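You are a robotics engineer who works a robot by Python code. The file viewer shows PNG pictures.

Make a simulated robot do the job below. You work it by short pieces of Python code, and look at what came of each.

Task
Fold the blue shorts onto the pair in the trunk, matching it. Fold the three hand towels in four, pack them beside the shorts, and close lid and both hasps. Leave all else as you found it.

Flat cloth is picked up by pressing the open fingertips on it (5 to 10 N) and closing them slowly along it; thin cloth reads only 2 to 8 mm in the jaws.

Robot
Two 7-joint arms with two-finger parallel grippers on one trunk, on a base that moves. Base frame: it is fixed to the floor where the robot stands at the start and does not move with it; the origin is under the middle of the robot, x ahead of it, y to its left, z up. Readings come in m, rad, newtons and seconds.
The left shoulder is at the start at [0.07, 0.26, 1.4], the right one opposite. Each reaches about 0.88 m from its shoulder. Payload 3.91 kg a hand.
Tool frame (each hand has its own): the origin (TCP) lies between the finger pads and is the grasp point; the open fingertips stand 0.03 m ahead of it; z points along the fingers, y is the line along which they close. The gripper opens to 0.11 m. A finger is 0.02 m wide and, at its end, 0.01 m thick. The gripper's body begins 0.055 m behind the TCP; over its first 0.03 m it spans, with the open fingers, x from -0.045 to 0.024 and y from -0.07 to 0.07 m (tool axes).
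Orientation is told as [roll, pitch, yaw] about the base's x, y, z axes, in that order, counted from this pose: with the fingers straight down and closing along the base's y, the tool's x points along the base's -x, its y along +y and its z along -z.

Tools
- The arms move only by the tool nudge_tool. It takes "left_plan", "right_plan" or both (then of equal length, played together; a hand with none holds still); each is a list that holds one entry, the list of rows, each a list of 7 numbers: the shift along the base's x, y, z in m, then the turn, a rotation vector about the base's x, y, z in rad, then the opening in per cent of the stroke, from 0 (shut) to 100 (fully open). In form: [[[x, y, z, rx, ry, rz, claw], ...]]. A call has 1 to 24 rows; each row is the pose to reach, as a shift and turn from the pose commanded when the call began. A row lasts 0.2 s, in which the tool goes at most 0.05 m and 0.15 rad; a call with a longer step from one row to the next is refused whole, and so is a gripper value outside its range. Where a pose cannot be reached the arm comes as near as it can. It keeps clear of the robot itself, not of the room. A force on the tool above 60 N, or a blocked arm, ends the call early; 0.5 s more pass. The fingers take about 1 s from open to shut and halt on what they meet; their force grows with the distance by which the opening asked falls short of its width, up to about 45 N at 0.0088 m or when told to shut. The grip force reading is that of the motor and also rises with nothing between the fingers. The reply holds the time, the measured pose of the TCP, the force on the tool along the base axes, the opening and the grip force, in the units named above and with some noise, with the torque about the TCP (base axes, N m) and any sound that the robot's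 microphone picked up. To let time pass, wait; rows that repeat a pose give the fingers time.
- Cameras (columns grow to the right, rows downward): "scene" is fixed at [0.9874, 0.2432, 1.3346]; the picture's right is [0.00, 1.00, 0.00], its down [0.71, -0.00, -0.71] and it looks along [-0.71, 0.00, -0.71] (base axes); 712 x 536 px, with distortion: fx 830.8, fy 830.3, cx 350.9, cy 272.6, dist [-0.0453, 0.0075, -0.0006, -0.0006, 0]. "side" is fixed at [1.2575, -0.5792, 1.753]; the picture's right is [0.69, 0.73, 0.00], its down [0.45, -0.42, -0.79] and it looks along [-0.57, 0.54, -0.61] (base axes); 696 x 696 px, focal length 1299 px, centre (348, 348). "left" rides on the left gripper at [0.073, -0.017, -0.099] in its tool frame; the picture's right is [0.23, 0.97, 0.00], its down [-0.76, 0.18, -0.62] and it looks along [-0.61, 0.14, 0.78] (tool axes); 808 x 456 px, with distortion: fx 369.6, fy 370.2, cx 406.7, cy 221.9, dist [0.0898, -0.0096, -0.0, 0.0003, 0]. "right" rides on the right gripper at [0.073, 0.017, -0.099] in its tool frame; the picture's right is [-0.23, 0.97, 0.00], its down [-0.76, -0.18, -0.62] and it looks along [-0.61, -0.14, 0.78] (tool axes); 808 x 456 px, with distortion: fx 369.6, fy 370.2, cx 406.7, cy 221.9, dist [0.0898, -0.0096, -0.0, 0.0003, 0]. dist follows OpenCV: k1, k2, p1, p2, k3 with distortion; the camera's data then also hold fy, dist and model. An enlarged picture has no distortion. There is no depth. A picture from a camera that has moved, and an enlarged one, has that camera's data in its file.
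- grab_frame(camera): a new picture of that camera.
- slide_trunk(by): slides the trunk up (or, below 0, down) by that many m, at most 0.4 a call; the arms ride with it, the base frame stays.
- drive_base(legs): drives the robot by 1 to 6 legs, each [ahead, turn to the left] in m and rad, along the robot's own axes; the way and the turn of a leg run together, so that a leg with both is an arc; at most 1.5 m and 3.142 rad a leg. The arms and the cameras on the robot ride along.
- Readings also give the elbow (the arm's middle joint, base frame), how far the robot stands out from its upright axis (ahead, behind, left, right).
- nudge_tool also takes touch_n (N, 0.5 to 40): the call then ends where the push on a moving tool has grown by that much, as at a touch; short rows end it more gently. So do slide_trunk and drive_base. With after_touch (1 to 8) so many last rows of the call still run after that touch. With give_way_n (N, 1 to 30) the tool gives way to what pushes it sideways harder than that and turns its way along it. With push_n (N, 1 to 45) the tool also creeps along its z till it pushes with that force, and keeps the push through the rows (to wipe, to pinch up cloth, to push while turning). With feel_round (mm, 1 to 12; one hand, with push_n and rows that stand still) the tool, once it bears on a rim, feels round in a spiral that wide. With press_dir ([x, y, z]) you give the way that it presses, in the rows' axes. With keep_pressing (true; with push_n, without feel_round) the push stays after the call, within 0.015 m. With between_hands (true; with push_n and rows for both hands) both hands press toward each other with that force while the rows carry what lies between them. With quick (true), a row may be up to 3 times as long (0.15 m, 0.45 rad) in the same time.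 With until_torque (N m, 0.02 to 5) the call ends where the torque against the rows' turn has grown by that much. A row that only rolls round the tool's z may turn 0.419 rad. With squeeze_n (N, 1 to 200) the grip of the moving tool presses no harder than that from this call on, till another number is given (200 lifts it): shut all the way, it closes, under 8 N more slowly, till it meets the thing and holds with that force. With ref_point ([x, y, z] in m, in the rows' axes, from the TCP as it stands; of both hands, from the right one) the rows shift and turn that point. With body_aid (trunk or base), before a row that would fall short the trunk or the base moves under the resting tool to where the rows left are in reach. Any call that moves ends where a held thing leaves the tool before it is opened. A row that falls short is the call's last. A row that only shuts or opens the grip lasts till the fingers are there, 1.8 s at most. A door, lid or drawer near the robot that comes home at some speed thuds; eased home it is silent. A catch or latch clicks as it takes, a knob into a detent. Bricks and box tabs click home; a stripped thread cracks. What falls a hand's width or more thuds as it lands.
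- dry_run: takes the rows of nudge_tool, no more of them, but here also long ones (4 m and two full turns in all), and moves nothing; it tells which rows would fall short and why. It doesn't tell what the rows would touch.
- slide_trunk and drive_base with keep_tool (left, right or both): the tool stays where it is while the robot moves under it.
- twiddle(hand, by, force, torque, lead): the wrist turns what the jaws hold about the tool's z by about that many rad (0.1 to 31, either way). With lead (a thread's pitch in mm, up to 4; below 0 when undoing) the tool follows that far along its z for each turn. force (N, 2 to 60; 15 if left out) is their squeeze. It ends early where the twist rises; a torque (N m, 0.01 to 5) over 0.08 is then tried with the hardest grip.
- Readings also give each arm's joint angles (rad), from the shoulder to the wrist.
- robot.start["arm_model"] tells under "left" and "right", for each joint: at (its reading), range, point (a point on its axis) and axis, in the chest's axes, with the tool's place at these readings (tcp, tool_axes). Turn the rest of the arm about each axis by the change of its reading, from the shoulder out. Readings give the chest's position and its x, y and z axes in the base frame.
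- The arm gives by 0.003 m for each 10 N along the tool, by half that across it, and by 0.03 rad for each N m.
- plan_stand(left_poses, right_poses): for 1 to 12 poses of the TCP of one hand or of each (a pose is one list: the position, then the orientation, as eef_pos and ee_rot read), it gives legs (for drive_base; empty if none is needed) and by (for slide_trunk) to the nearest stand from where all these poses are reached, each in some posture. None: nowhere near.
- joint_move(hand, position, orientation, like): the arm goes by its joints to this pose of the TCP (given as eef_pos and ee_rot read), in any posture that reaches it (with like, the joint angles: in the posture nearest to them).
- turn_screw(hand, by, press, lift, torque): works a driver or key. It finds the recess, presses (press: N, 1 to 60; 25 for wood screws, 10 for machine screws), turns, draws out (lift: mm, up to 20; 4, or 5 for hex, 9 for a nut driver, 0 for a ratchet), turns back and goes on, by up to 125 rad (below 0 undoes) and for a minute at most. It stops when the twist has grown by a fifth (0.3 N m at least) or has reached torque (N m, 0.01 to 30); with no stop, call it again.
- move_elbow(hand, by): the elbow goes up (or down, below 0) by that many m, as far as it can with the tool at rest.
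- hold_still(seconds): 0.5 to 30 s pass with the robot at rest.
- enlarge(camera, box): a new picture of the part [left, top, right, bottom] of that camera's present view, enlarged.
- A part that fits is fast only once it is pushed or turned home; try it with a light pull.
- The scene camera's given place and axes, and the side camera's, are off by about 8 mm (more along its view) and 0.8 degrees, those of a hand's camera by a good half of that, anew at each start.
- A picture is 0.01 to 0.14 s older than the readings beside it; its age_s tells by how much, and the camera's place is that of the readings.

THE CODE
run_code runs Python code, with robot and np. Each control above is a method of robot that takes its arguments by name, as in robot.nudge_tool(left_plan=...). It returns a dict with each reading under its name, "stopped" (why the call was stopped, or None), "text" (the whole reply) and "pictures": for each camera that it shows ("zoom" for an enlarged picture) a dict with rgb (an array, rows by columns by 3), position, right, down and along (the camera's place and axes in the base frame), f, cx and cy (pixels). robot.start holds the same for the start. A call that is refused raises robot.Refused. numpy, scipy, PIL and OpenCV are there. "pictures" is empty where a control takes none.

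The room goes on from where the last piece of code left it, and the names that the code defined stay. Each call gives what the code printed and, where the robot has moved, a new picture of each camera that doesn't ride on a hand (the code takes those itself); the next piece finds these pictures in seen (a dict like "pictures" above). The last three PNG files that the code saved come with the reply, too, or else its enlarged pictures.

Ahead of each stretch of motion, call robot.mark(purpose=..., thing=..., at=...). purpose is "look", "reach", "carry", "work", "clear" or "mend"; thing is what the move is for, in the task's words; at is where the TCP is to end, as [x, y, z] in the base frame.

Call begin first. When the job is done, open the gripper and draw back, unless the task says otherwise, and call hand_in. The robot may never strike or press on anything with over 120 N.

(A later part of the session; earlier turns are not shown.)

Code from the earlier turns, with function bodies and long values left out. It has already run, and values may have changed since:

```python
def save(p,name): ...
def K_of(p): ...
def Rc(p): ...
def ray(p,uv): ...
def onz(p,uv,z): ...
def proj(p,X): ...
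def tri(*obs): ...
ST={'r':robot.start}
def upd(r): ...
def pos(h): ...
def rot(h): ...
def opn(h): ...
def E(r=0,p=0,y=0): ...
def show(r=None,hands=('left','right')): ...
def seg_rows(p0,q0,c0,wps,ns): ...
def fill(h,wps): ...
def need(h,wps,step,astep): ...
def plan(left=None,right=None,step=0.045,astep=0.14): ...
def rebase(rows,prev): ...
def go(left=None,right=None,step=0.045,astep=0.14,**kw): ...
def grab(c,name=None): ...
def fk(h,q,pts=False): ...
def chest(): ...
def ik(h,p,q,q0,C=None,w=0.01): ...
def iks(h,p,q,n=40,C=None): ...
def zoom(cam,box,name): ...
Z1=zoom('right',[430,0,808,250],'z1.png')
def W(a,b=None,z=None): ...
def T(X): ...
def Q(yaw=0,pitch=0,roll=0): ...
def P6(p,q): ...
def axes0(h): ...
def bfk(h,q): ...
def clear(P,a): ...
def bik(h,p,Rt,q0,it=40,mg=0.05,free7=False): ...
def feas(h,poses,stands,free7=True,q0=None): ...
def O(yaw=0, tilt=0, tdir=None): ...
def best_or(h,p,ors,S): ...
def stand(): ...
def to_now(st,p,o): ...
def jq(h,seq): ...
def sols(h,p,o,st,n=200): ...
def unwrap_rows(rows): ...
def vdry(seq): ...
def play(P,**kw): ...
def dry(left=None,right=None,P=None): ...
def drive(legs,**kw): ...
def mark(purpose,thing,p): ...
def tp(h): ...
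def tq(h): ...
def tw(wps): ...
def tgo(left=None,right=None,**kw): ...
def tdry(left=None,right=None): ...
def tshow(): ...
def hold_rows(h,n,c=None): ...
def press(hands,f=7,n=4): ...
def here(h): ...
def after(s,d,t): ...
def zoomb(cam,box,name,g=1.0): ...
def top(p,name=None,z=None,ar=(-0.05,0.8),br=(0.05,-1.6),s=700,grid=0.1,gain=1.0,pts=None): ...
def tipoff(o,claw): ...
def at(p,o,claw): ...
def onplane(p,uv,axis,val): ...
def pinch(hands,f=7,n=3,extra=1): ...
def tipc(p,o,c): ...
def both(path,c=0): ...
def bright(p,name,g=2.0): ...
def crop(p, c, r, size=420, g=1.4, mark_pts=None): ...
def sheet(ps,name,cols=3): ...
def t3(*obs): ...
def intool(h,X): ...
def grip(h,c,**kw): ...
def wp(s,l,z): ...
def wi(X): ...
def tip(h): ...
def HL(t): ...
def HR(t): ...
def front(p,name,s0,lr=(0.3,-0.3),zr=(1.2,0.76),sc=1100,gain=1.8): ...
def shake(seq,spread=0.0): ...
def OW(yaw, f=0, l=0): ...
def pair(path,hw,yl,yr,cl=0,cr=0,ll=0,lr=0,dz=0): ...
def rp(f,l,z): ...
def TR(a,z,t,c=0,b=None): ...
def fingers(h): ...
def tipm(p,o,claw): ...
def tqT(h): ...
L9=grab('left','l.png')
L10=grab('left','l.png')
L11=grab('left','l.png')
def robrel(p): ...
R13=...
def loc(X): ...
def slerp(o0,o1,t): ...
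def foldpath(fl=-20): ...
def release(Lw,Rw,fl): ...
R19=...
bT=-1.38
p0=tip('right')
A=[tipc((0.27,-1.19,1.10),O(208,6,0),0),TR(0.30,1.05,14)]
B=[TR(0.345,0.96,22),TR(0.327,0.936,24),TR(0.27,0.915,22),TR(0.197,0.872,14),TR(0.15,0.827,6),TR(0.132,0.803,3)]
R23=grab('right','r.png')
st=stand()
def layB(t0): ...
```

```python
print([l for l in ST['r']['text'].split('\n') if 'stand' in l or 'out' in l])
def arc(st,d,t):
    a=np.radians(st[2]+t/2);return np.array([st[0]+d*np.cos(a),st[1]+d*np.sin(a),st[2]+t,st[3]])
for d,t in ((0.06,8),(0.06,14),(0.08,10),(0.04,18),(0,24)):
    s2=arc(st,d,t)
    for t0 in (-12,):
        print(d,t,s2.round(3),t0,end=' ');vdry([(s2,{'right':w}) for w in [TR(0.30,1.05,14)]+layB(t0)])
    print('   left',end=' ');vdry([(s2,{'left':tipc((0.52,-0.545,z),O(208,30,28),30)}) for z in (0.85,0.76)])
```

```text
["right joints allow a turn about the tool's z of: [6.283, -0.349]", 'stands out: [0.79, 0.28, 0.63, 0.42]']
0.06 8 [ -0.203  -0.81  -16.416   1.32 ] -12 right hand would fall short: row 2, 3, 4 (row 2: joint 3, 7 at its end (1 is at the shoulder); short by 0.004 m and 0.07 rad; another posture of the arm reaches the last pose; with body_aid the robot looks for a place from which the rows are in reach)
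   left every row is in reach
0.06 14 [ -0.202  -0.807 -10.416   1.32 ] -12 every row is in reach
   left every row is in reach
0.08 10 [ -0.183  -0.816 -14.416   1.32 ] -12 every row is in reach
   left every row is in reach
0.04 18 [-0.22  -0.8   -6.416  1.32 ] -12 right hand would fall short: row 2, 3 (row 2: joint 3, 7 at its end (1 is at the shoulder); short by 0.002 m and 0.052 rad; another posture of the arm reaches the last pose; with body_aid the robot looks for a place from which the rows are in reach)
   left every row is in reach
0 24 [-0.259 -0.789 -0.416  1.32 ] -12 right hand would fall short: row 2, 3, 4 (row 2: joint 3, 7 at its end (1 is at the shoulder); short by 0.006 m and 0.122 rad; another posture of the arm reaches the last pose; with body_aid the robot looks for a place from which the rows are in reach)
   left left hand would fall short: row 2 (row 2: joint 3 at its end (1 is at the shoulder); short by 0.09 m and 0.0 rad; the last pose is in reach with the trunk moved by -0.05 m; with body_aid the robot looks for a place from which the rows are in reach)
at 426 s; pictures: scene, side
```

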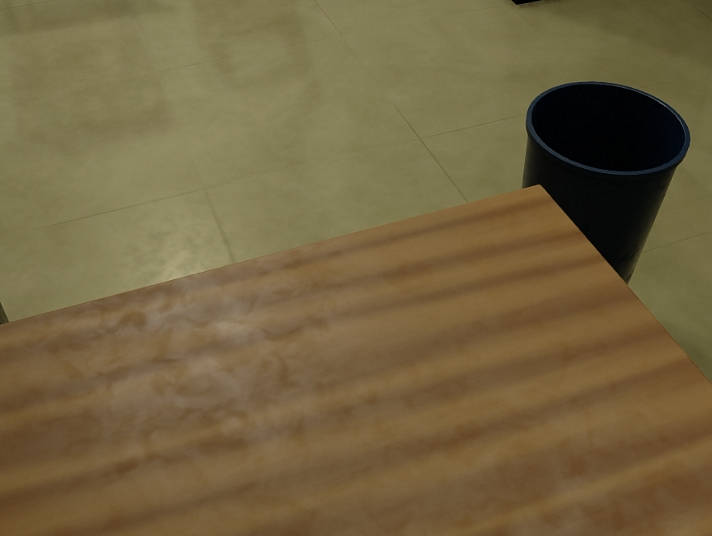

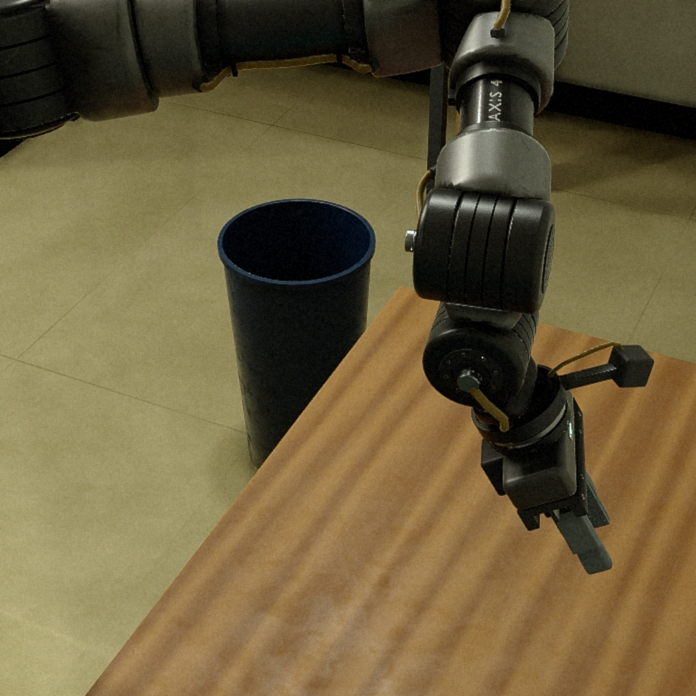

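```python
mark('carry','green towel',tp('right'))
drive([(0.06,14)],keep_tool='both')
tshow()
r=tdry(right=layB(-12))
if 'every row' in r['text']:
    tgo(right=[TR(0.305,1.0,-12)],astep=0.14)
    print('elbow',T(np.array(ST['r']['right_elbow'])))
    R23=grab('right','r.png')
```

```text
drive None [ -0.2021  -0.8077 -10.271    1.3202]
t 429.2 stand [ -0.202  -0.808 -10.271   1.32 ]
  left [ 0.4042 -0.592   1.0394] z [ 0.44  0.15 -0.88] y [ 0.32 -0.95 -0.  ] F [ 0.2 -0.3  0.1] open 0.0367 grip 0.0 q [ 1.76  0.64 -2.03  1.94 -1.31 -0.45  0.23]
  right [ 0.2931 -1.3795  1.0784] z [ 0.24  0.01 -0.97] y [0.97 0.   0.24] F [ 0.3 -1.  -0.6] open 0.0029 grip 45.3 q [ 2.06  0.87 -2.42  1.52 -0.89  0.23 -2.67]
every row is in reach
t 430.8 stand [ -0.203  -0.808 -10.293   1.32 ]
  left [ 0.4034 -0.592   1.04  ] z [ 0.44  0.15 -0.88] y [ 0.32 -0.95 -0.  ] F [ 0.4 -0.1  0.2] open 0.0367 grip 0.0 q [ 1.76  0.64 -2.03  1.94 -1.31 -0.45  0.23]
  right [ 0.3102 -1.3803  1.0298] z [-0.2  -0.   -0.98] y [ 0.98 -0.   -0.2 ] F [-0.5 -0.9 -0.7] open 0.0029 grip 45.6 q [ 1.74  0.43 -2.56  0.79 -1.2   0.78 -2.98]
elbow [ 0.1386 -1.2797  1.355 ]
at 431 s; pictures: scene, side, r.png
```

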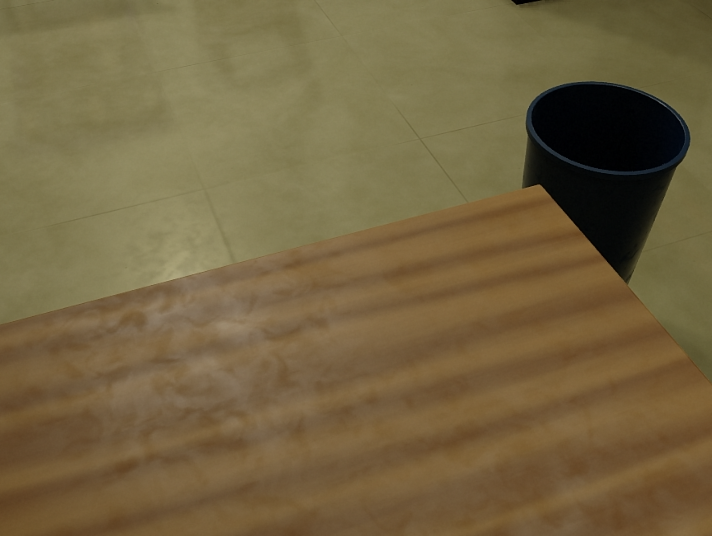

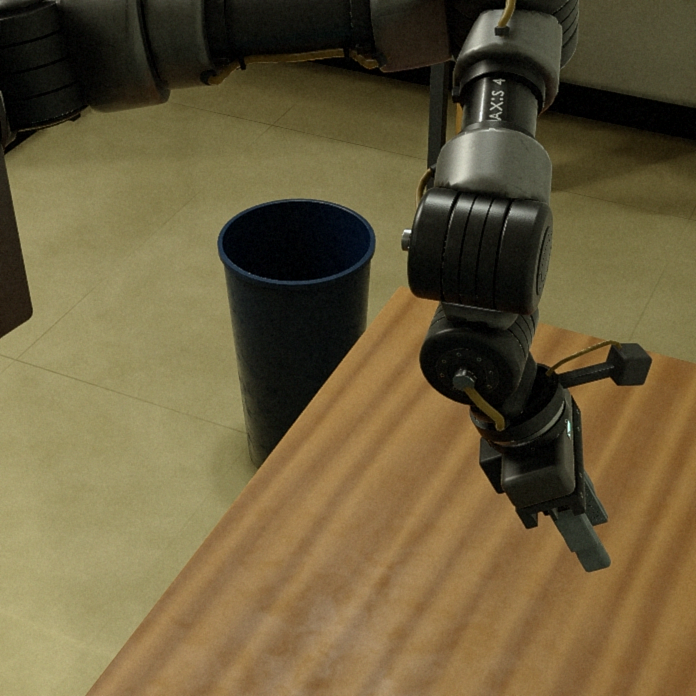

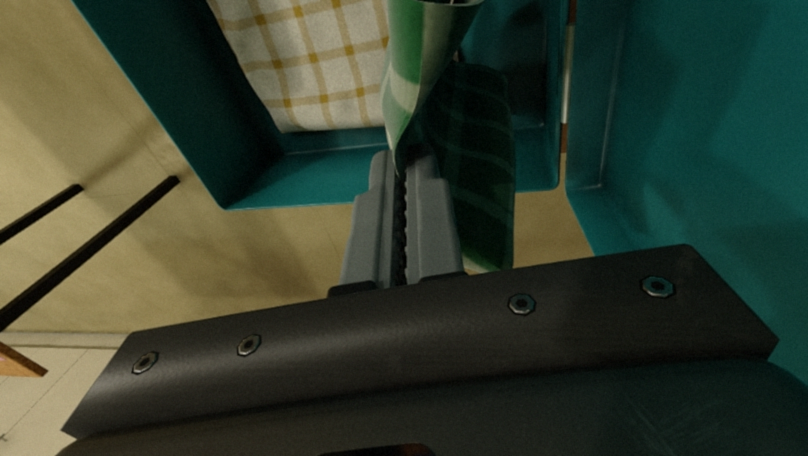

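```python
B=[TR(0.316,0.955,-7),TR(0.304,0.935,-5),TR(0.264,0.914,-2),TR(0.199,0.873,1),TR(0.151,0.828,3),TR(0.132,0.804,3)]
r=tdry(right=B)
if 'every row' in r['text']:
    mark('carry','green towel',B[-1][0])
    tgo(right=B,step=0.028)
    R24=grab('right','r.png')
    top(R24,'t.png',z=0.785,ar=(0.04,0.42),br=(-1.2,-1.54),s=2000,grid=0.05,gain=1.8)
```

```text
every row is in reach
t 436.3 stand [ -0.203  -0.807 -10.293   1.321]
  left [ 0.4038 -0.5919  1.0396] z [ 0.44  0.15 -0.88] y [ 0.32 -0.95 -0.  ] F [ 0.3 -0.   0.2] open 0.0367 grip 0.1 q [ 1.76  0.64 -2.03  1.94 -1.31 -0.45  0.23]
  right [ 0.1311 -1.3796  0.8339] z [ 0.04  0.   -1.  ] y [ 1.   -0.    0.04] F [ 0.2 -0.7 -0.4] open 0.0029 grip 44.8 q [ 1.42  1.05 -2.24  1.58 -0.72 -0.09 -2.8 ]
at 436 s; pictures: scene, side, r.png, t.png
```

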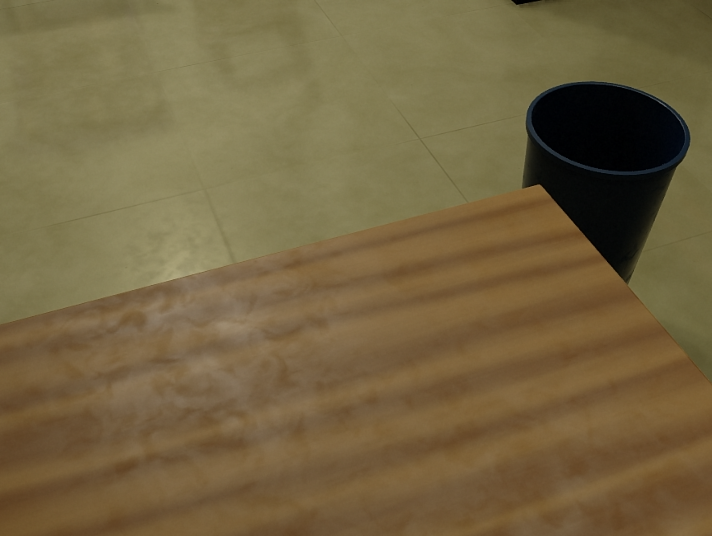

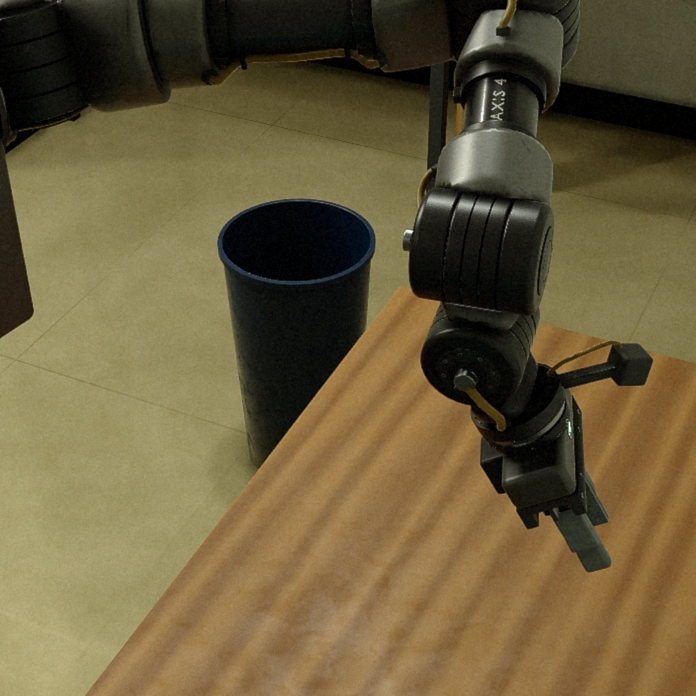

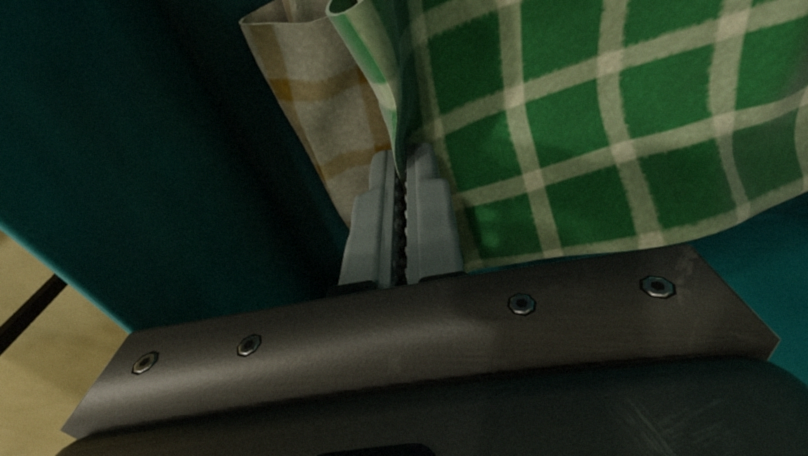

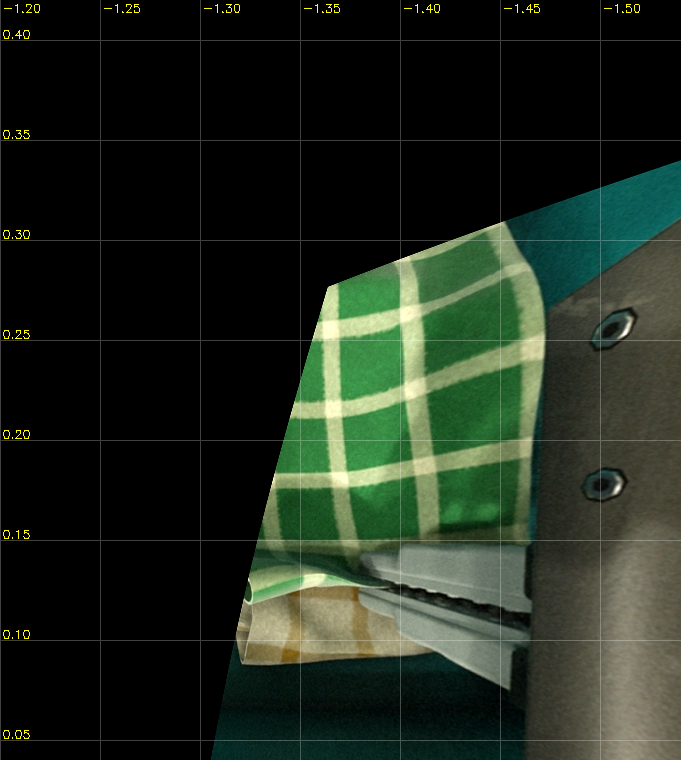

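```python
mark('carry','green towel',TR(0.121,0.803,3)[0])
tgo(right=[TR(0.121,0.803,3)])
mark('clear','green towel',(0.2,-1.33,1.02))
grip('right',20)
tgo(right=[TR(0.114,0.822,4,22),TR(0.114,0.86,4,26),tipc((0.17,-1.34,0.99),O(262,12,0),36)],step=0.04)
R25=grab('right','r.png')
top(R25,'t.png',z=0.785,ar=(0.04,0.42),br=(-1.2,-1.54),s=2000,grid=0.05,gain=1.8)
```

```text
t 437.1 stand [ -0.203  -0.808 -10.293   1.321]
  left [ 0.4037 -0.5919  1.0398] z [ 0.44  0.15 -0.88] y [ 0.32 -0.95 -0.  ] F [ 0.4 -0.4 -0.1] open 0.0367 grip 0.1 q [ 1.76  0.64 -2.03  1.94 -1.31 -0.45  0.23]
  right [ 0.1194 -1.3799  0.8333] z [ 0.05  0.   -1.  ] y [1.   0.   0.05] F [ 0.2 -0.8 -0.4] open 0.0029 grip 45.4 q [ 1.42  1.08 -2.25  1.61 -0.71 -0.12 -2.82]
t 437.8 stand [ -0.202  -0.807 -10.293   1.321]
  left [ 0.404  -0.5919  1.0395] z [ 0.44  0.15 -0.88] y [ 0.32 -0.95 -0.  ] F [0.7 0.2 0.1] open 0.0367 grip 0.0 q [ 1.76  0.64 -2.03  1.94 -1.31 -0.45  0.23]
  right [ 0.12   -1.3799  0.8329] z [ 0.05  0.   -1.  ] y [1.   0.01 0.05] F [ 0.  -0.8 -0.4] open 0.022 grip 0.1 q [ 1.41  1.08 -2.25  1.61 -0.71 -0.12 -2.82]
t 439.4 stand [ -0.202  -0.807 -10.293   1.319]
  left [ 0.404  -0.5915  1.0397] z [ 0.44  0.15 -0.88] y [ 0.32 -0.95 -0.  ] F [ 0.2 -0.7  0.5] open 0.0367 grip 0.0 q [ 1.77  0.64 -2.03  1.94 -1.31 -0.45  0.23]
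  right [ 0.1629 -1.3399  1.0198] z [ 0.21 -0.   -0.98] y [ 0.97 -0.14  0.21] F [ 0.4 -0.8 -0.4] open 0.04 grip 0.0 q [ 1.8   1.23 -2.03  2.   -1.14 -0.14 -2.45]
at 439 s; pictures: scene, side, r.png, t.png
```

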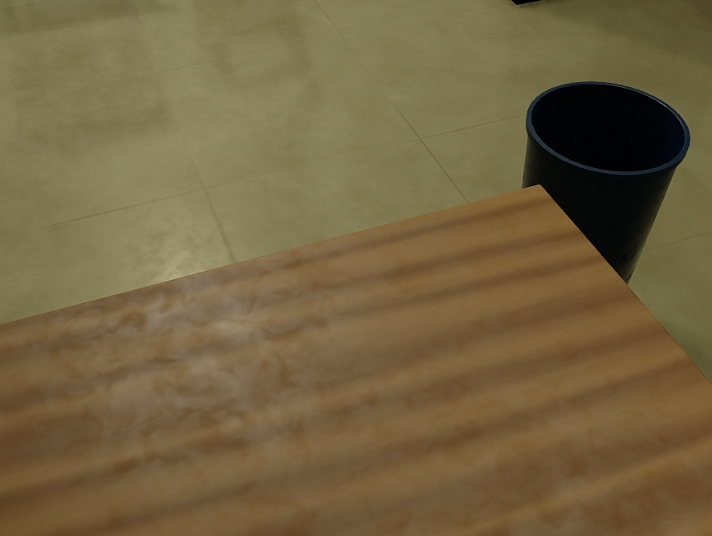

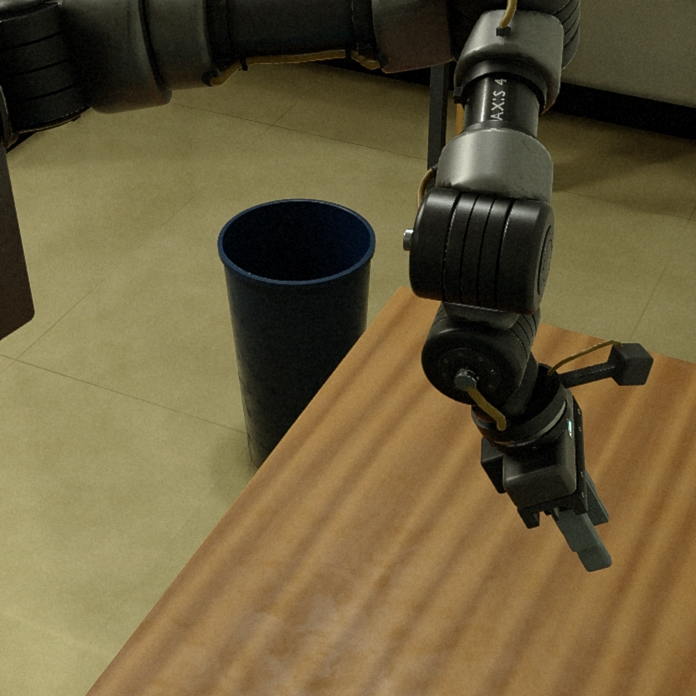

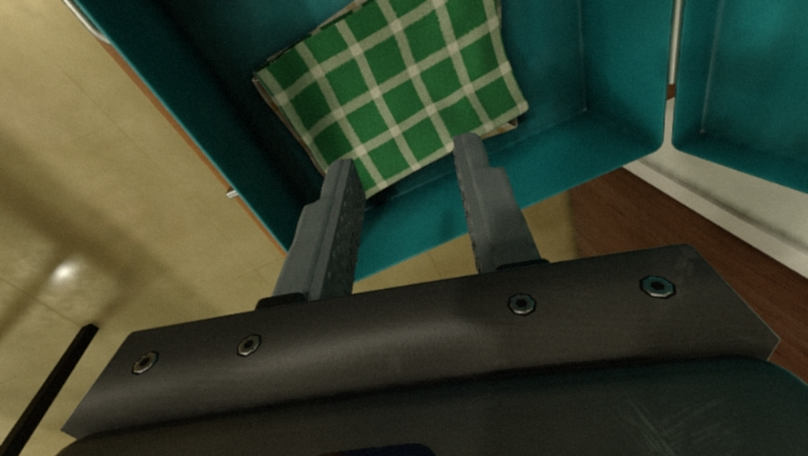

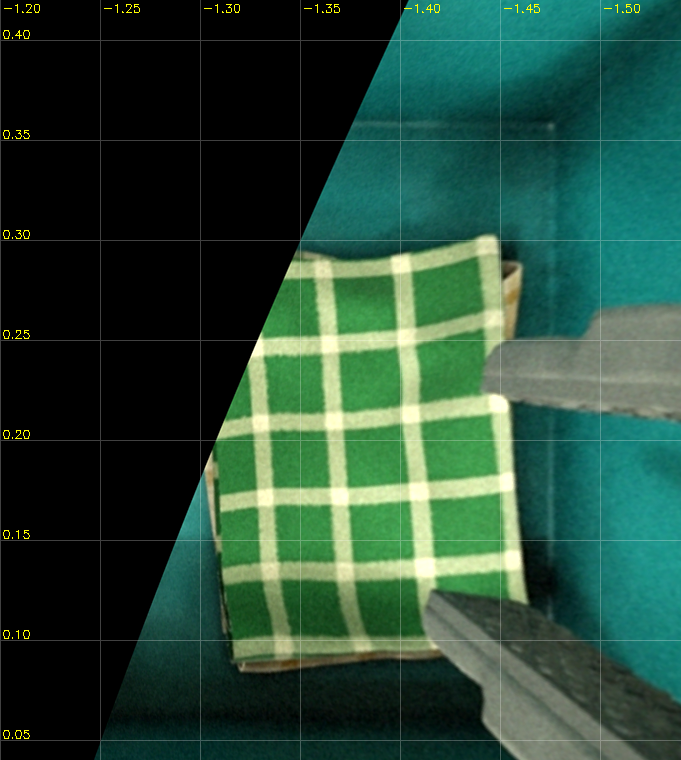

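```python
L26=grab('left','l.png');Zl=zoomb('left',[330,0,570,136],'zl.png',1.6)
Zr=zoomb('right',[230,0,570,200],'zr.png',1.6)
```

```text
at 439 s; pictures: l.png, zl.png, zr.png
```

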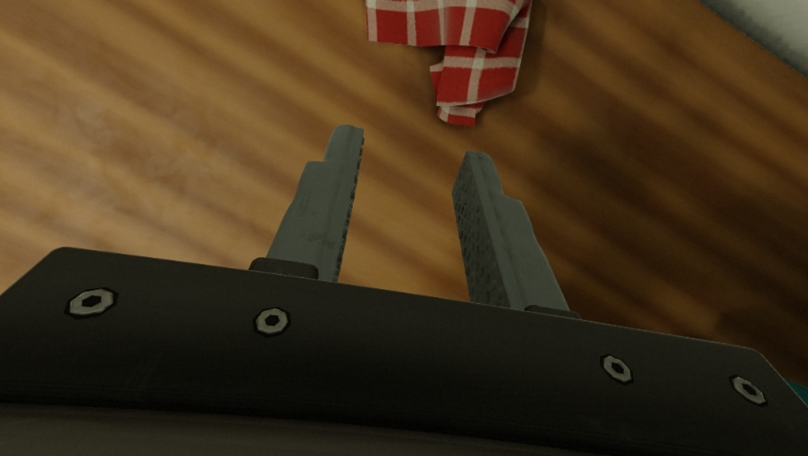

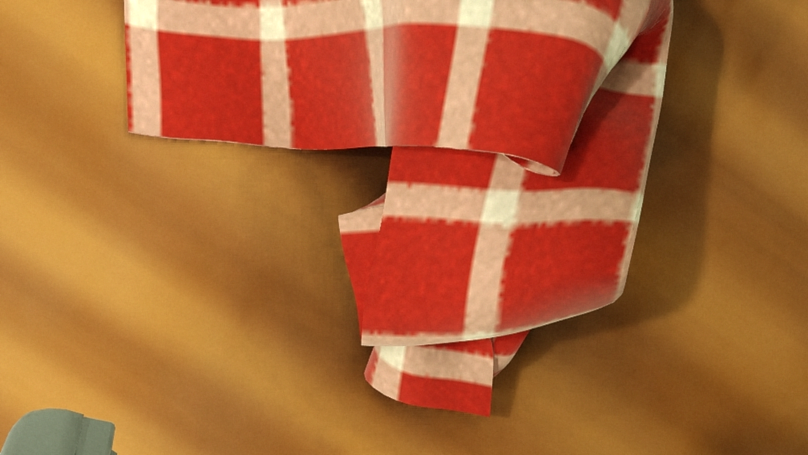

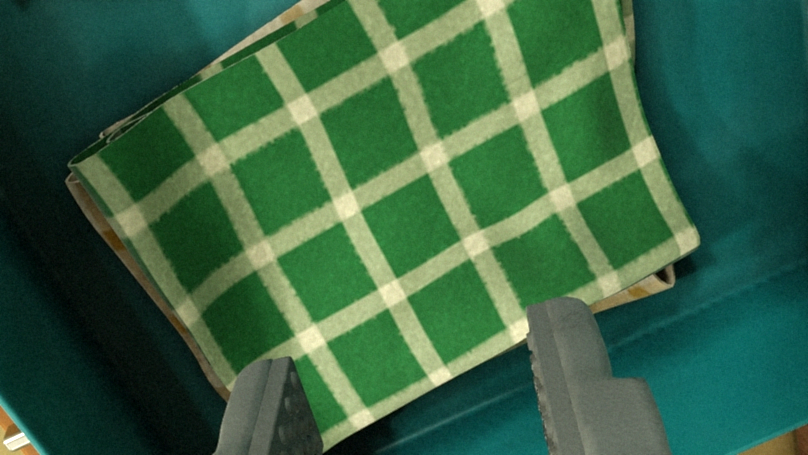

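```python
Zl=globals()['Zl']
c1=crop(R19,(0.52,-0.6,0.78),0.09,size=600,g=1.8);c2=crop(L9,(0.52,-0.6,0.78),0.09,size=600,g=1.8);c3=crop(Z1,(0.52,-0.6,0.78),0.09,size=600,g=1.8);c4=crop(L11,(0.52,-0.6,0.78),0.09,size=600,g=2.2)
c5=crop(L10,(0.52,-0.6,0.78),0.09,size=600,g=2.2);c6=crop(R13,(0.52,-0.6,0.78),0.09,size=600,g=1.6)
sheet([c1,c2,c3,c6],'s.png',cols=2)
```

```text
at 439 s; pictures: s.png
```

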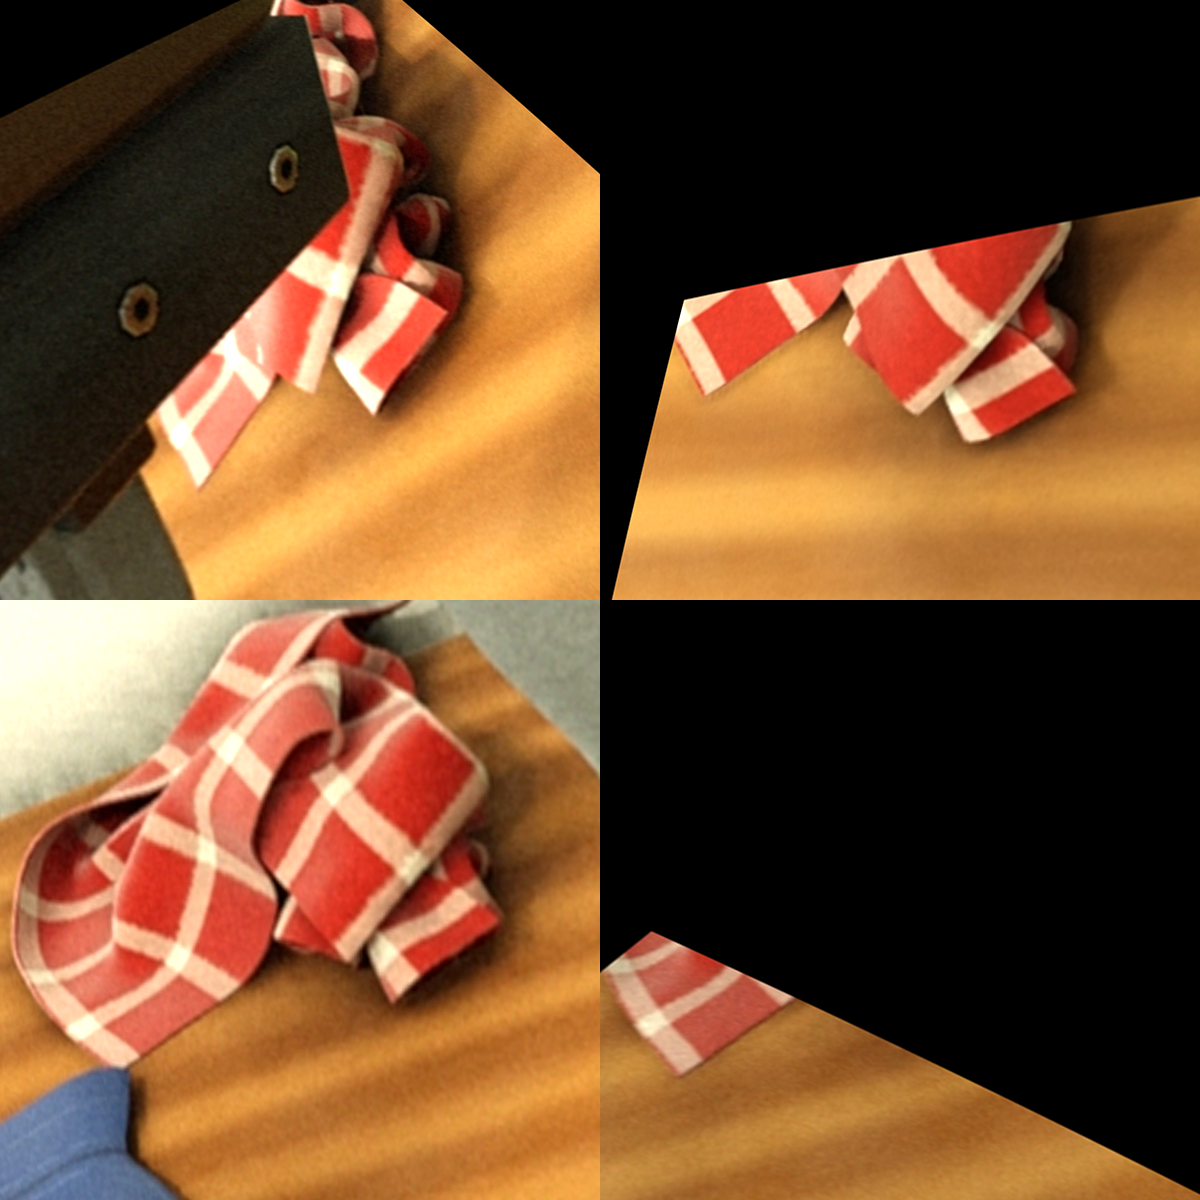

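```python
print('A');A=t3((c1,(200,490)),(c2,(106,397)),(Zl,(128,132)),(c6,(80,477)))
print('B');B=t3((c1,(313,394)),(c2,(316,415)),(Zl,(362,345)),(c3,(350,365)))
print('C');C=t3((c1,(449,312)),(c2,(476,391)),(Zl,(490,415)),(c3,(501,320)))
print('C stripe');t3((c1,(398,297)),(c2,(443,352)),(Zl,(493,368)))
print('C curl');t3((c1,(374,415)),(c2,(370,442)),(Zl,(368,380)),(c3,(393,402)))
print('C cross');t3((c2,(357,398)),(Zl,(392,358)),(c3,(380,352)))
print('B cross');t3((c1,(341,277)),(c2,(386,333)),(Zl,(482,325)),(c3,(410,262)))
print('B2');t3((c2,(245,343)),(Zl,(340,215)),(c3,(276,337)))
```

```text
A
[ 0.5048 -0.5167  0.7562] [0.0003, 0.0007, 0.0035, 0.0027]
B
[ 0.4844 -0.6079  0.7779] [0.0043, 0.0034, 0.0032, 0.0064]
C
[ 0.4887 -0.653   0.7701] [0.005, 0.0025, 0.0035, 0.0057]
C stripe
[ 0.4982 -0.6429  0.7795] [0.0059, 0.0014, 0.0048]
C curl
[ 0.479  -0.6167  0.7633] [0.0044, 0.0016, 0.0034, 0.0049]
C cross
[ 0.4896 -0.6189  0.773 ] [0.0035, 0.0005, 0.0032]
B cross
[ 0.5039 -0.6336  0.7898] [0.005, 0.0025, 0.0042, 0.0056]
B2
[ 0.5121 -0.5853  0.7775] [0.0053, 0.0028, 0.0052]
at 439 s; pictures: none, as the robot has not moved
```

```python
for uv in ((128,132),(280,148),(128,20)): print(T(onz(Zl,uv,0.763)))
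pr=np.array([0.527,-0.537,0.762])
for ti in (20,30,40):
    print(ti,end=' ')
    tdry(left=[tipc((0.44,-0.58,0.96),O(120,25,20),32),tipc(pr+[-0.02,-0.01,0.06],O(28,ti,28),32),tipc(pr,O(28,ti,28),32),tipc(pr+[-0.02,0,0.12],O(40,ti*0.6,40),0),tipc((0.42,-0.56,1.1),O(110,10,200),0),tipc((0.31,-0.6,1.25),O(190,18,290),0)])
```

```text
[ 0.5053 -0.5204  0.763 ]
[ 0.5252 -0.5605  0.763 ]
[ 0.5314 -0.5057  0.763 ]
20 left hand would fall short: row 11, 12, 13 (row 11: joint 3, 7 at its end (1 is at the shoulder); short by 0.006 m and 0.052 rad; another posture of the arm reaches the last pose; with body_aid the robot looks for a place from which the rows are in reach)
30 left hand would fall short: row 12 (row 12: joint 3, 7 at its end (1 is at the shoulder); short by 0.044 m and 0.017 rad; another posture of the arm reaches the last pose; with body_aid the robot looks for a place from which the rows are in reach)
40 every row is in reach
at 439 s; pictures: scene, side
```

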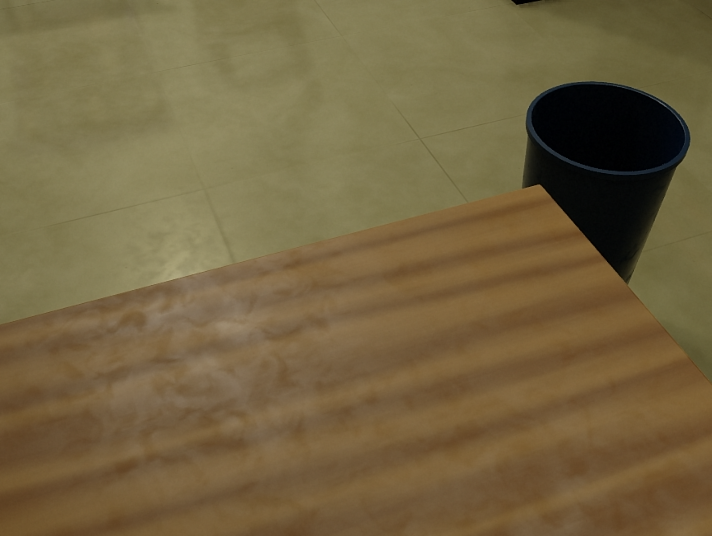

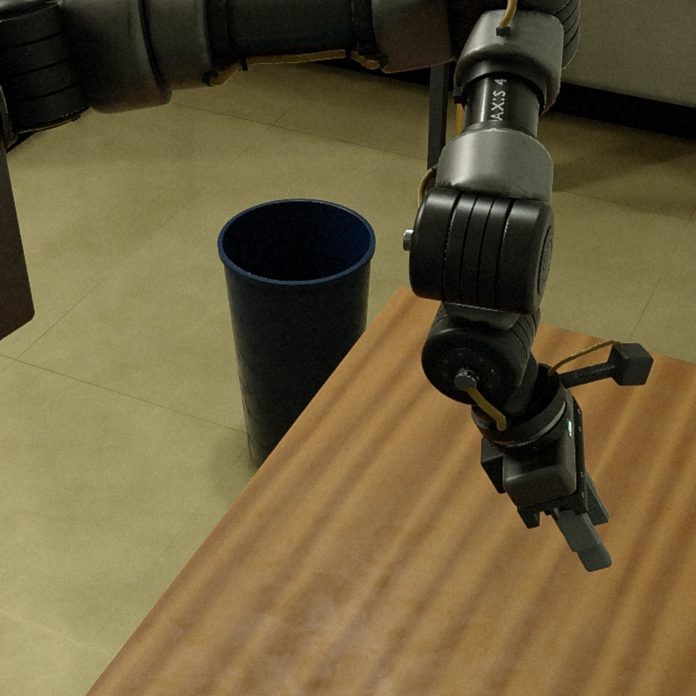

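```python
e1=np.array([0.469,-0.883,0]);e2=np.array([0.883,0.469,0])
pr=np.array([0.5053,-0.5204,0.762])+0.0245*e1+0.013*e2
op=O(28,39,28)
Lw=[tipc((0.45,-0.575,0.94),O(112,28,20),32),tipm(pr+[-0.012,-0.006,0.04],op,32)]
Rw=[tipc((0.17,-1.2,1.05),O(250,32,30),40),(rp(0.42,-0.18,1.08),O(227,60,47),40)]
r=tdry(left=Lw+[tipm(pr-[0,0,0.004],op,32)],right=Rw+[Rw[-1]])
if 'every row' in r['text']:
    mark('reach','red towel',Lw[-1][0])
    tgo(left=Lw,right=Rw)
    L27=grab('left','l.png');R27=grab('right','r.png')
    pts=[pr+e1*s*(0.0176+y) for s in(-1,1) for y in(0,.009)]
    top(L27,'t.png',z=0.763,ar=(0.47,0.61),br=(-0.46,-0.62),s=4500,grid=0.02,gain=1.6,pts=pts)
```

```text
left hand would fall short: row 17 (row 17: joint 3, 7 at its end (1 is at the shoulder); short by 0.021 m and 0.0 rad; another posture of the arm reaches the last pose; with body_aid the robot looks for a place from which the rows are in reach)
at 439 s; pictures: scene, side
```

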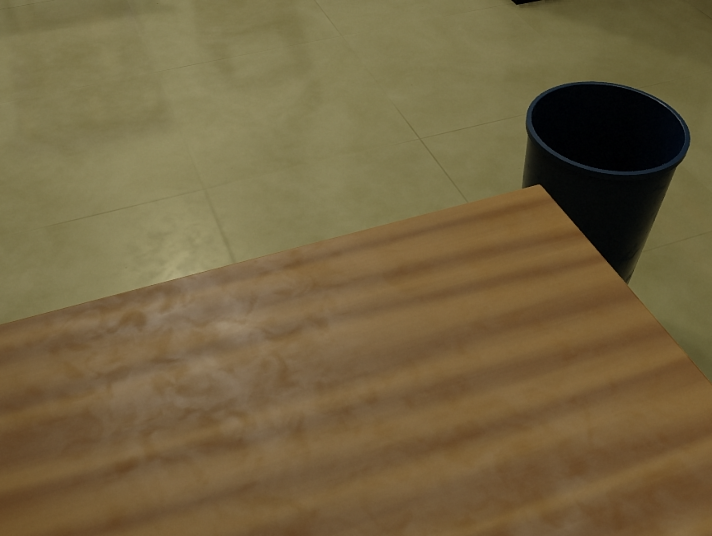

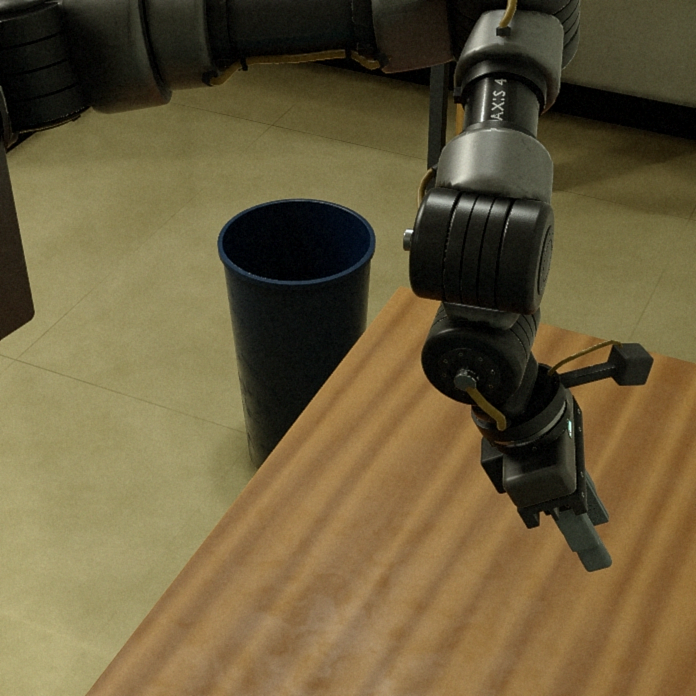

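```python
st=stand()
for yw,ti in ((28,44),(35,39),(35,44),(42,36)):
    op=O(yw,ti,yw)
    print(yw,ti,end=' ');tdry(left=[tipc((0.45,-0.575,0.94),O(112,28,20),32),tipm(pr+[-0.012,-0.006,0.04],op,32),tipm(pr+[0.003,0,-0.006],op,32)])
for dz in (0.05,0.09):
  for yw,ti in ((28,30),(32,25),(35,30),(28,38)):
    op=O(yw,ti,yw)
    print(dz,yw,ti,end=' ');vdry([(st,{'left':tipc((0.45,-0.575,0.94),O(112,28,20),32)}),(st,{'left':tipm(pr+[0,0,dz],op,32)}),(st-[0,0,0,dz],{'left':tipm(pr+[0.003,0,-0.006],op,32)})])
```

```text
28 44 left hand would fall short: row 17 (row 17: joint 3, 7 at its end (1 is at the shoulder); short by 0.007 m and 0.0 rad; another posture of the arm reaches the last pose; with body_aid the robot looks for a place from which the rows are in reach)
35 39 every row is in reach
35 44 every row is in reach
42 36 every row is in reach
0.05 28 30 left hand would fall short: row 2, 3 (row 2: joint 3, 7 at its end (1 is at the shoulder); short by 0.006 m and 0.052 rad; another posture of the arm reaches the last pose; with body_aid the robot looks for a place from which the rows are in reach)
0.05 32 25 left hand would fall short: row 2, 3 (row 2: joint 3, 7 at its end (1 is at the shoulder); short by 0.004 m and 0.035 rad; another posture of the arm reaches the last pose; with body_aid the robot looks for a place from which the rows are in reach)
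0.05 35 30 every row is in reach
0.05 28 38 every row is in reach
0.09 28 30 left hand would fall short: row 2, 3 (row 2: joint 3, 7 at its end (1 is at the shoulder); short by 0.004 m and 0.035 rad; another posture of the arm reaches the last pose; with body_aid the robot looks for a place from which the rows are in reach)
0.09 32 25 left hand would fall short: row 3 (row 3: joint 3, 7 at its end (1 is at the shoulder); short by 0.008 m and 0.017 rad; another posture of the arm reaches the last pose; with body_aid the robot looks for a place from which the rows are in reach)
0.09 35 30 every row is in reach
0.09 28 38 every row is in reach
at 439 s; pictures: scene, side
```

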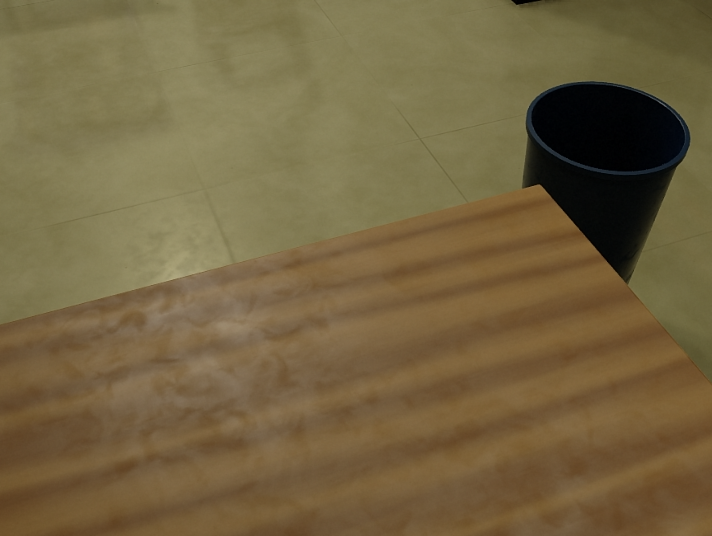

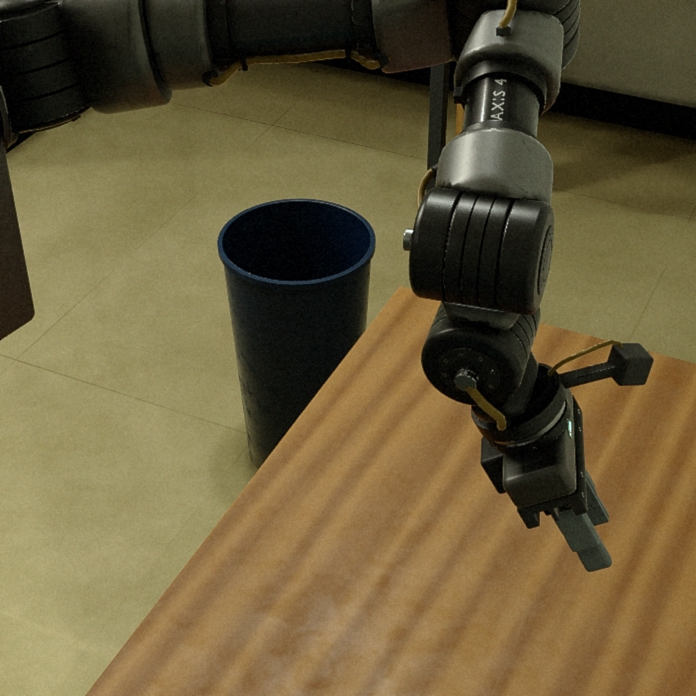

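```python
pr=np.array([0.5304,-0.5358,0.762]);op=O(41,38,41);cc=np.array([0.656,-0.755,0])
Lw=[tipc((0.45,-0.575,0.94),O(118,28,25),33),tipm(pr+[-0.010,-0.008,0.035],op,33)]
r=tdry(left=Lw+[tipm(pr+[0.002,0,-0.005],op,33)],right=Rw+[Rw[-1]])
if 'every row' in r['text']:
    mark('reach','red towel',Lw[-1][0])
    tgo(left=Lw,right=Rw)
    L27=grab('left','l.png');R27=grab('right','r.png')
    pts=[pr+cc*s*(0.018+y) for s in(-1,1) for y in(0,.009)]
    top(L27,'t.png',z=0.763,ar=(0.47,0.61),br=(-0.46,-0.62),s=4500,grid=0.02,gain=1.6,pts=pts)
```

```text
every row is in reach
t 444.9 stand [ -0.203  -0.808 -10.293   1.32 ]
  left [ 0.5122 -0.5516  0.8271] z [ 0.46  0.41 -0.79] y [-0.66  0.76  0.  ] F [ 0.3 -0.3  0.1] open 0.0367 grip 0.1 q [ 1.34  0.27 -2.37  0.96 -0.86 -0.4  -2.91]
  right [ 0.1799 -1.0595  1.0795] z [ 0.59  0.63 -0.5 ] y [ 0.73 -0.68  0.  ] F [-0.5 -1.5 -1.1] open 0.0428 grip 0.0 q [ 1.38  1.17 -1.9   2.43 -0.13 -0.39 -1.86]
at 445 s; pictures: scene, side, l.png, r.png, t.png
```

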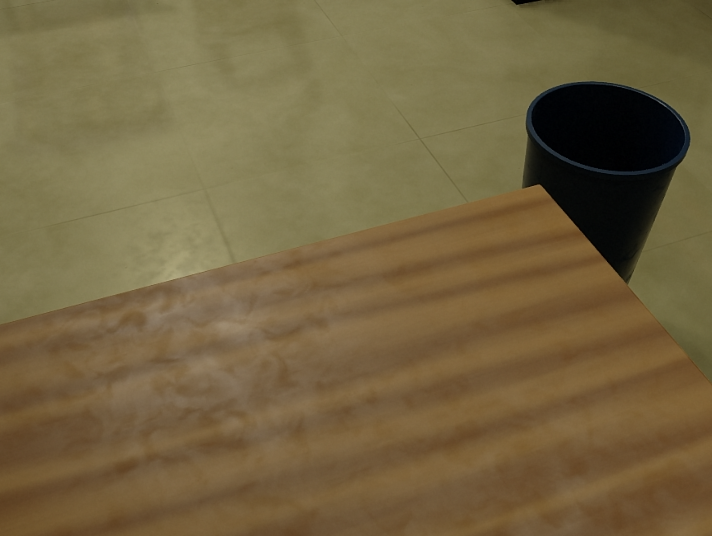

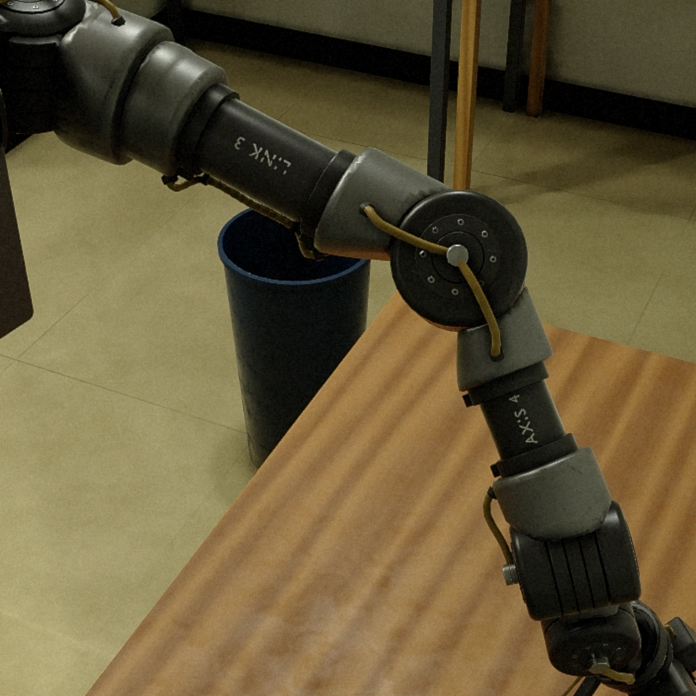

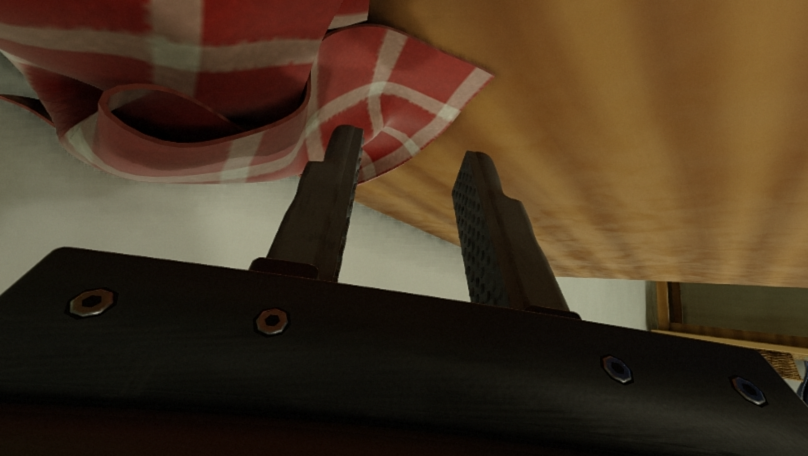

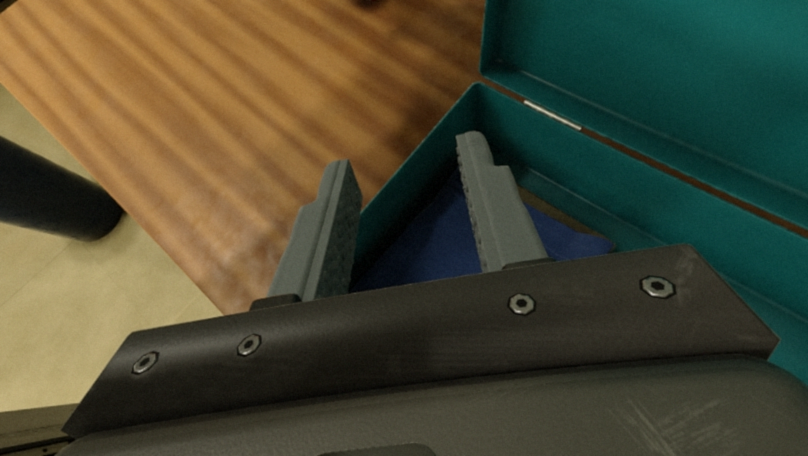

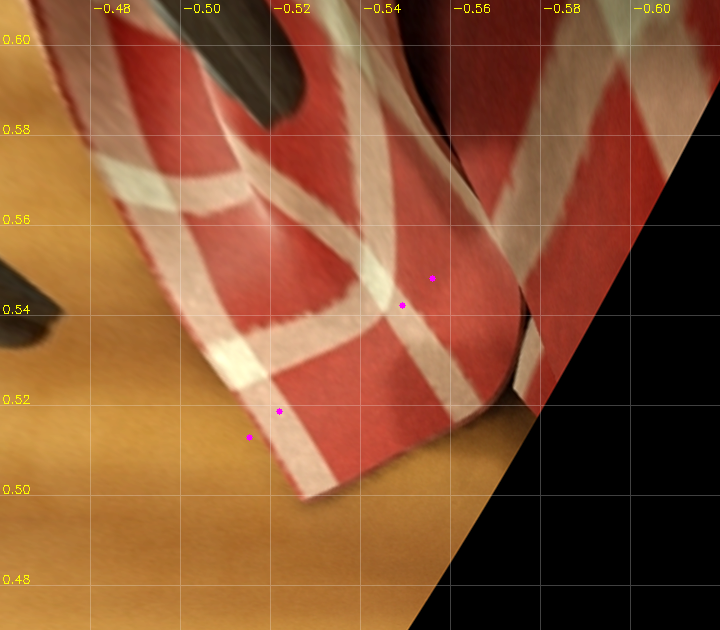

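```python
A=t3((Zl,(128,132)),(L27,(494,75)))
t3((Zl,(280,148)),(L27,(396,32)))
t3((Zl,(143,10)),(L27,(447,113)))
t3((Zl,(272,20)),(L27,(380,90)))
```

```text
[ 0.5053 -0.5188  0.7556] [0.0017, 0.0017]
[ 0.5259 -0.5594  0.7559] [0.0014, 0.0014]
[ 0.536  -0.5067  0.7585] [0.0015, 0.0015]
[ 0.5531 -0.5393  0.7599] [0.0021, 0.0021]
at 445 s; pictures: none, as the robot has not moved
```

```python
pr=np.array([0.5305,-0.5395,0.7615])
mark('reach','red towel',tipm(pr,op,33)[0])
tgo(left=[tipm(pr+[0,0,0.012],op,33),tipm(pr,op,33)],step=0.03)
r=press(['left'],8,3)
L28=grab('left','l0.png')
mark('work','red towel',tp('left'))
r=play({'left':[[0,0,0,0,0,0,c] for c in (23,13)]},push_n=8,press_dir=[0,0,-1]);tshow()
L29=grab('left','l1.png')
grip('left',0)
L30=grab('left','l.png')
```

```text
t 446.0 stand [ -0.203  -0.808 -10.293   1.32 ]
  left [ 0.5225 -0.5463  0.7915] z [ 0.47  0.4  -0.79] y [-0.66  0.75 -0.01] F [ 0.3 -0.3  1.3] open 0.0328 grip 0.1 q [ 1.23  0.22 -2.4   0.74 -0.77 -0.32 -2.98]
  right [ 0.18   -1.0593  1.0796] z [ 0.59  0.63 -0.5 ] y [ 0.73 -0.68  0.  ] F [-0.5 -1.2 -1.1] open 0.0428 grip 0.0 q [ 1.38  1.17 -1.9   2.43 -0.13 -0.39 -1.86]
clock: 447.0

t 447.0 stand [ -0.204  -0.808 -10.288   1.32 ]
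  left [ 0.5225 -0.5468  0.7911] z [ 0.47  0.41 -0.79] y [-0.66  0.75 -0.  ] F [0.5 0.1 8.7] open 0.036 grip 0.2 q [ 1.23  0.21 -2.4   0.72 -0.77 -0.31 -2.98]
  right [ 0.1788 -1.0597  1.0798] z [ 0.59  0.63 -0.5 ] y [ 0.73 -0.68  0.  ] F [-0.6 -1.3 -1.2] open 0.0428 grip 0.0 q [ 1.38  1.17 -1.9   2.43 -0.13 -0.39 -1.87]
t 448.5 stand [ -0.204  -0.808 -10.293   1.32 ]
  left [ 0.5225 -0.5469  0.791 ] z [ 0.47  0.41 -0.78] y [-0.66  0.75 -0.01] F [-0.1  0.6  8.2] open 0.013 grip 1.6 q [ 1.23  0.2  -2.4   0.72 -0.77 -0.32 -2.98]
  right [ 0.1787 -1.0596  1.08  ] z [ 0.59  0.63 -0.5 ] y [ 0.73 -0.68  0.  ] F [-0.5 -1.3 -1.2] open 0.0428 grip 0.1 q [ 1.38  1.17 -1.9   2.43 -0.13 -0.39 -1.86]
t 449.7 stand [ -0.204  -0.808 -10.3     1.32 ]
  left [ 0.5233 -0.5476  0.791 ] z [ 0.47  0.41 -0.79] y [-0.66  0.75 -0.  ] F [ 0.8 -1.4  8.9] open 0.0022 grip 44.8 q [ 1.23  0.2  -2.4   0.71 -0.77 -0.31 -2.99]
  right [ 0.1789 -1.0598  1.0799] z [ 0.59  0.63 -0.5 ] y [ 0.73 -0.68  0.  ] F [-0.4 -1.1 -1.1] open 0.0428 grip 0.2 q [ 1.38  1.17 -1.9   2.43 -0.13 -0.39 -1.86]
at 450 s; pictures: scene, side, l0.png, l1.png, l.png
```

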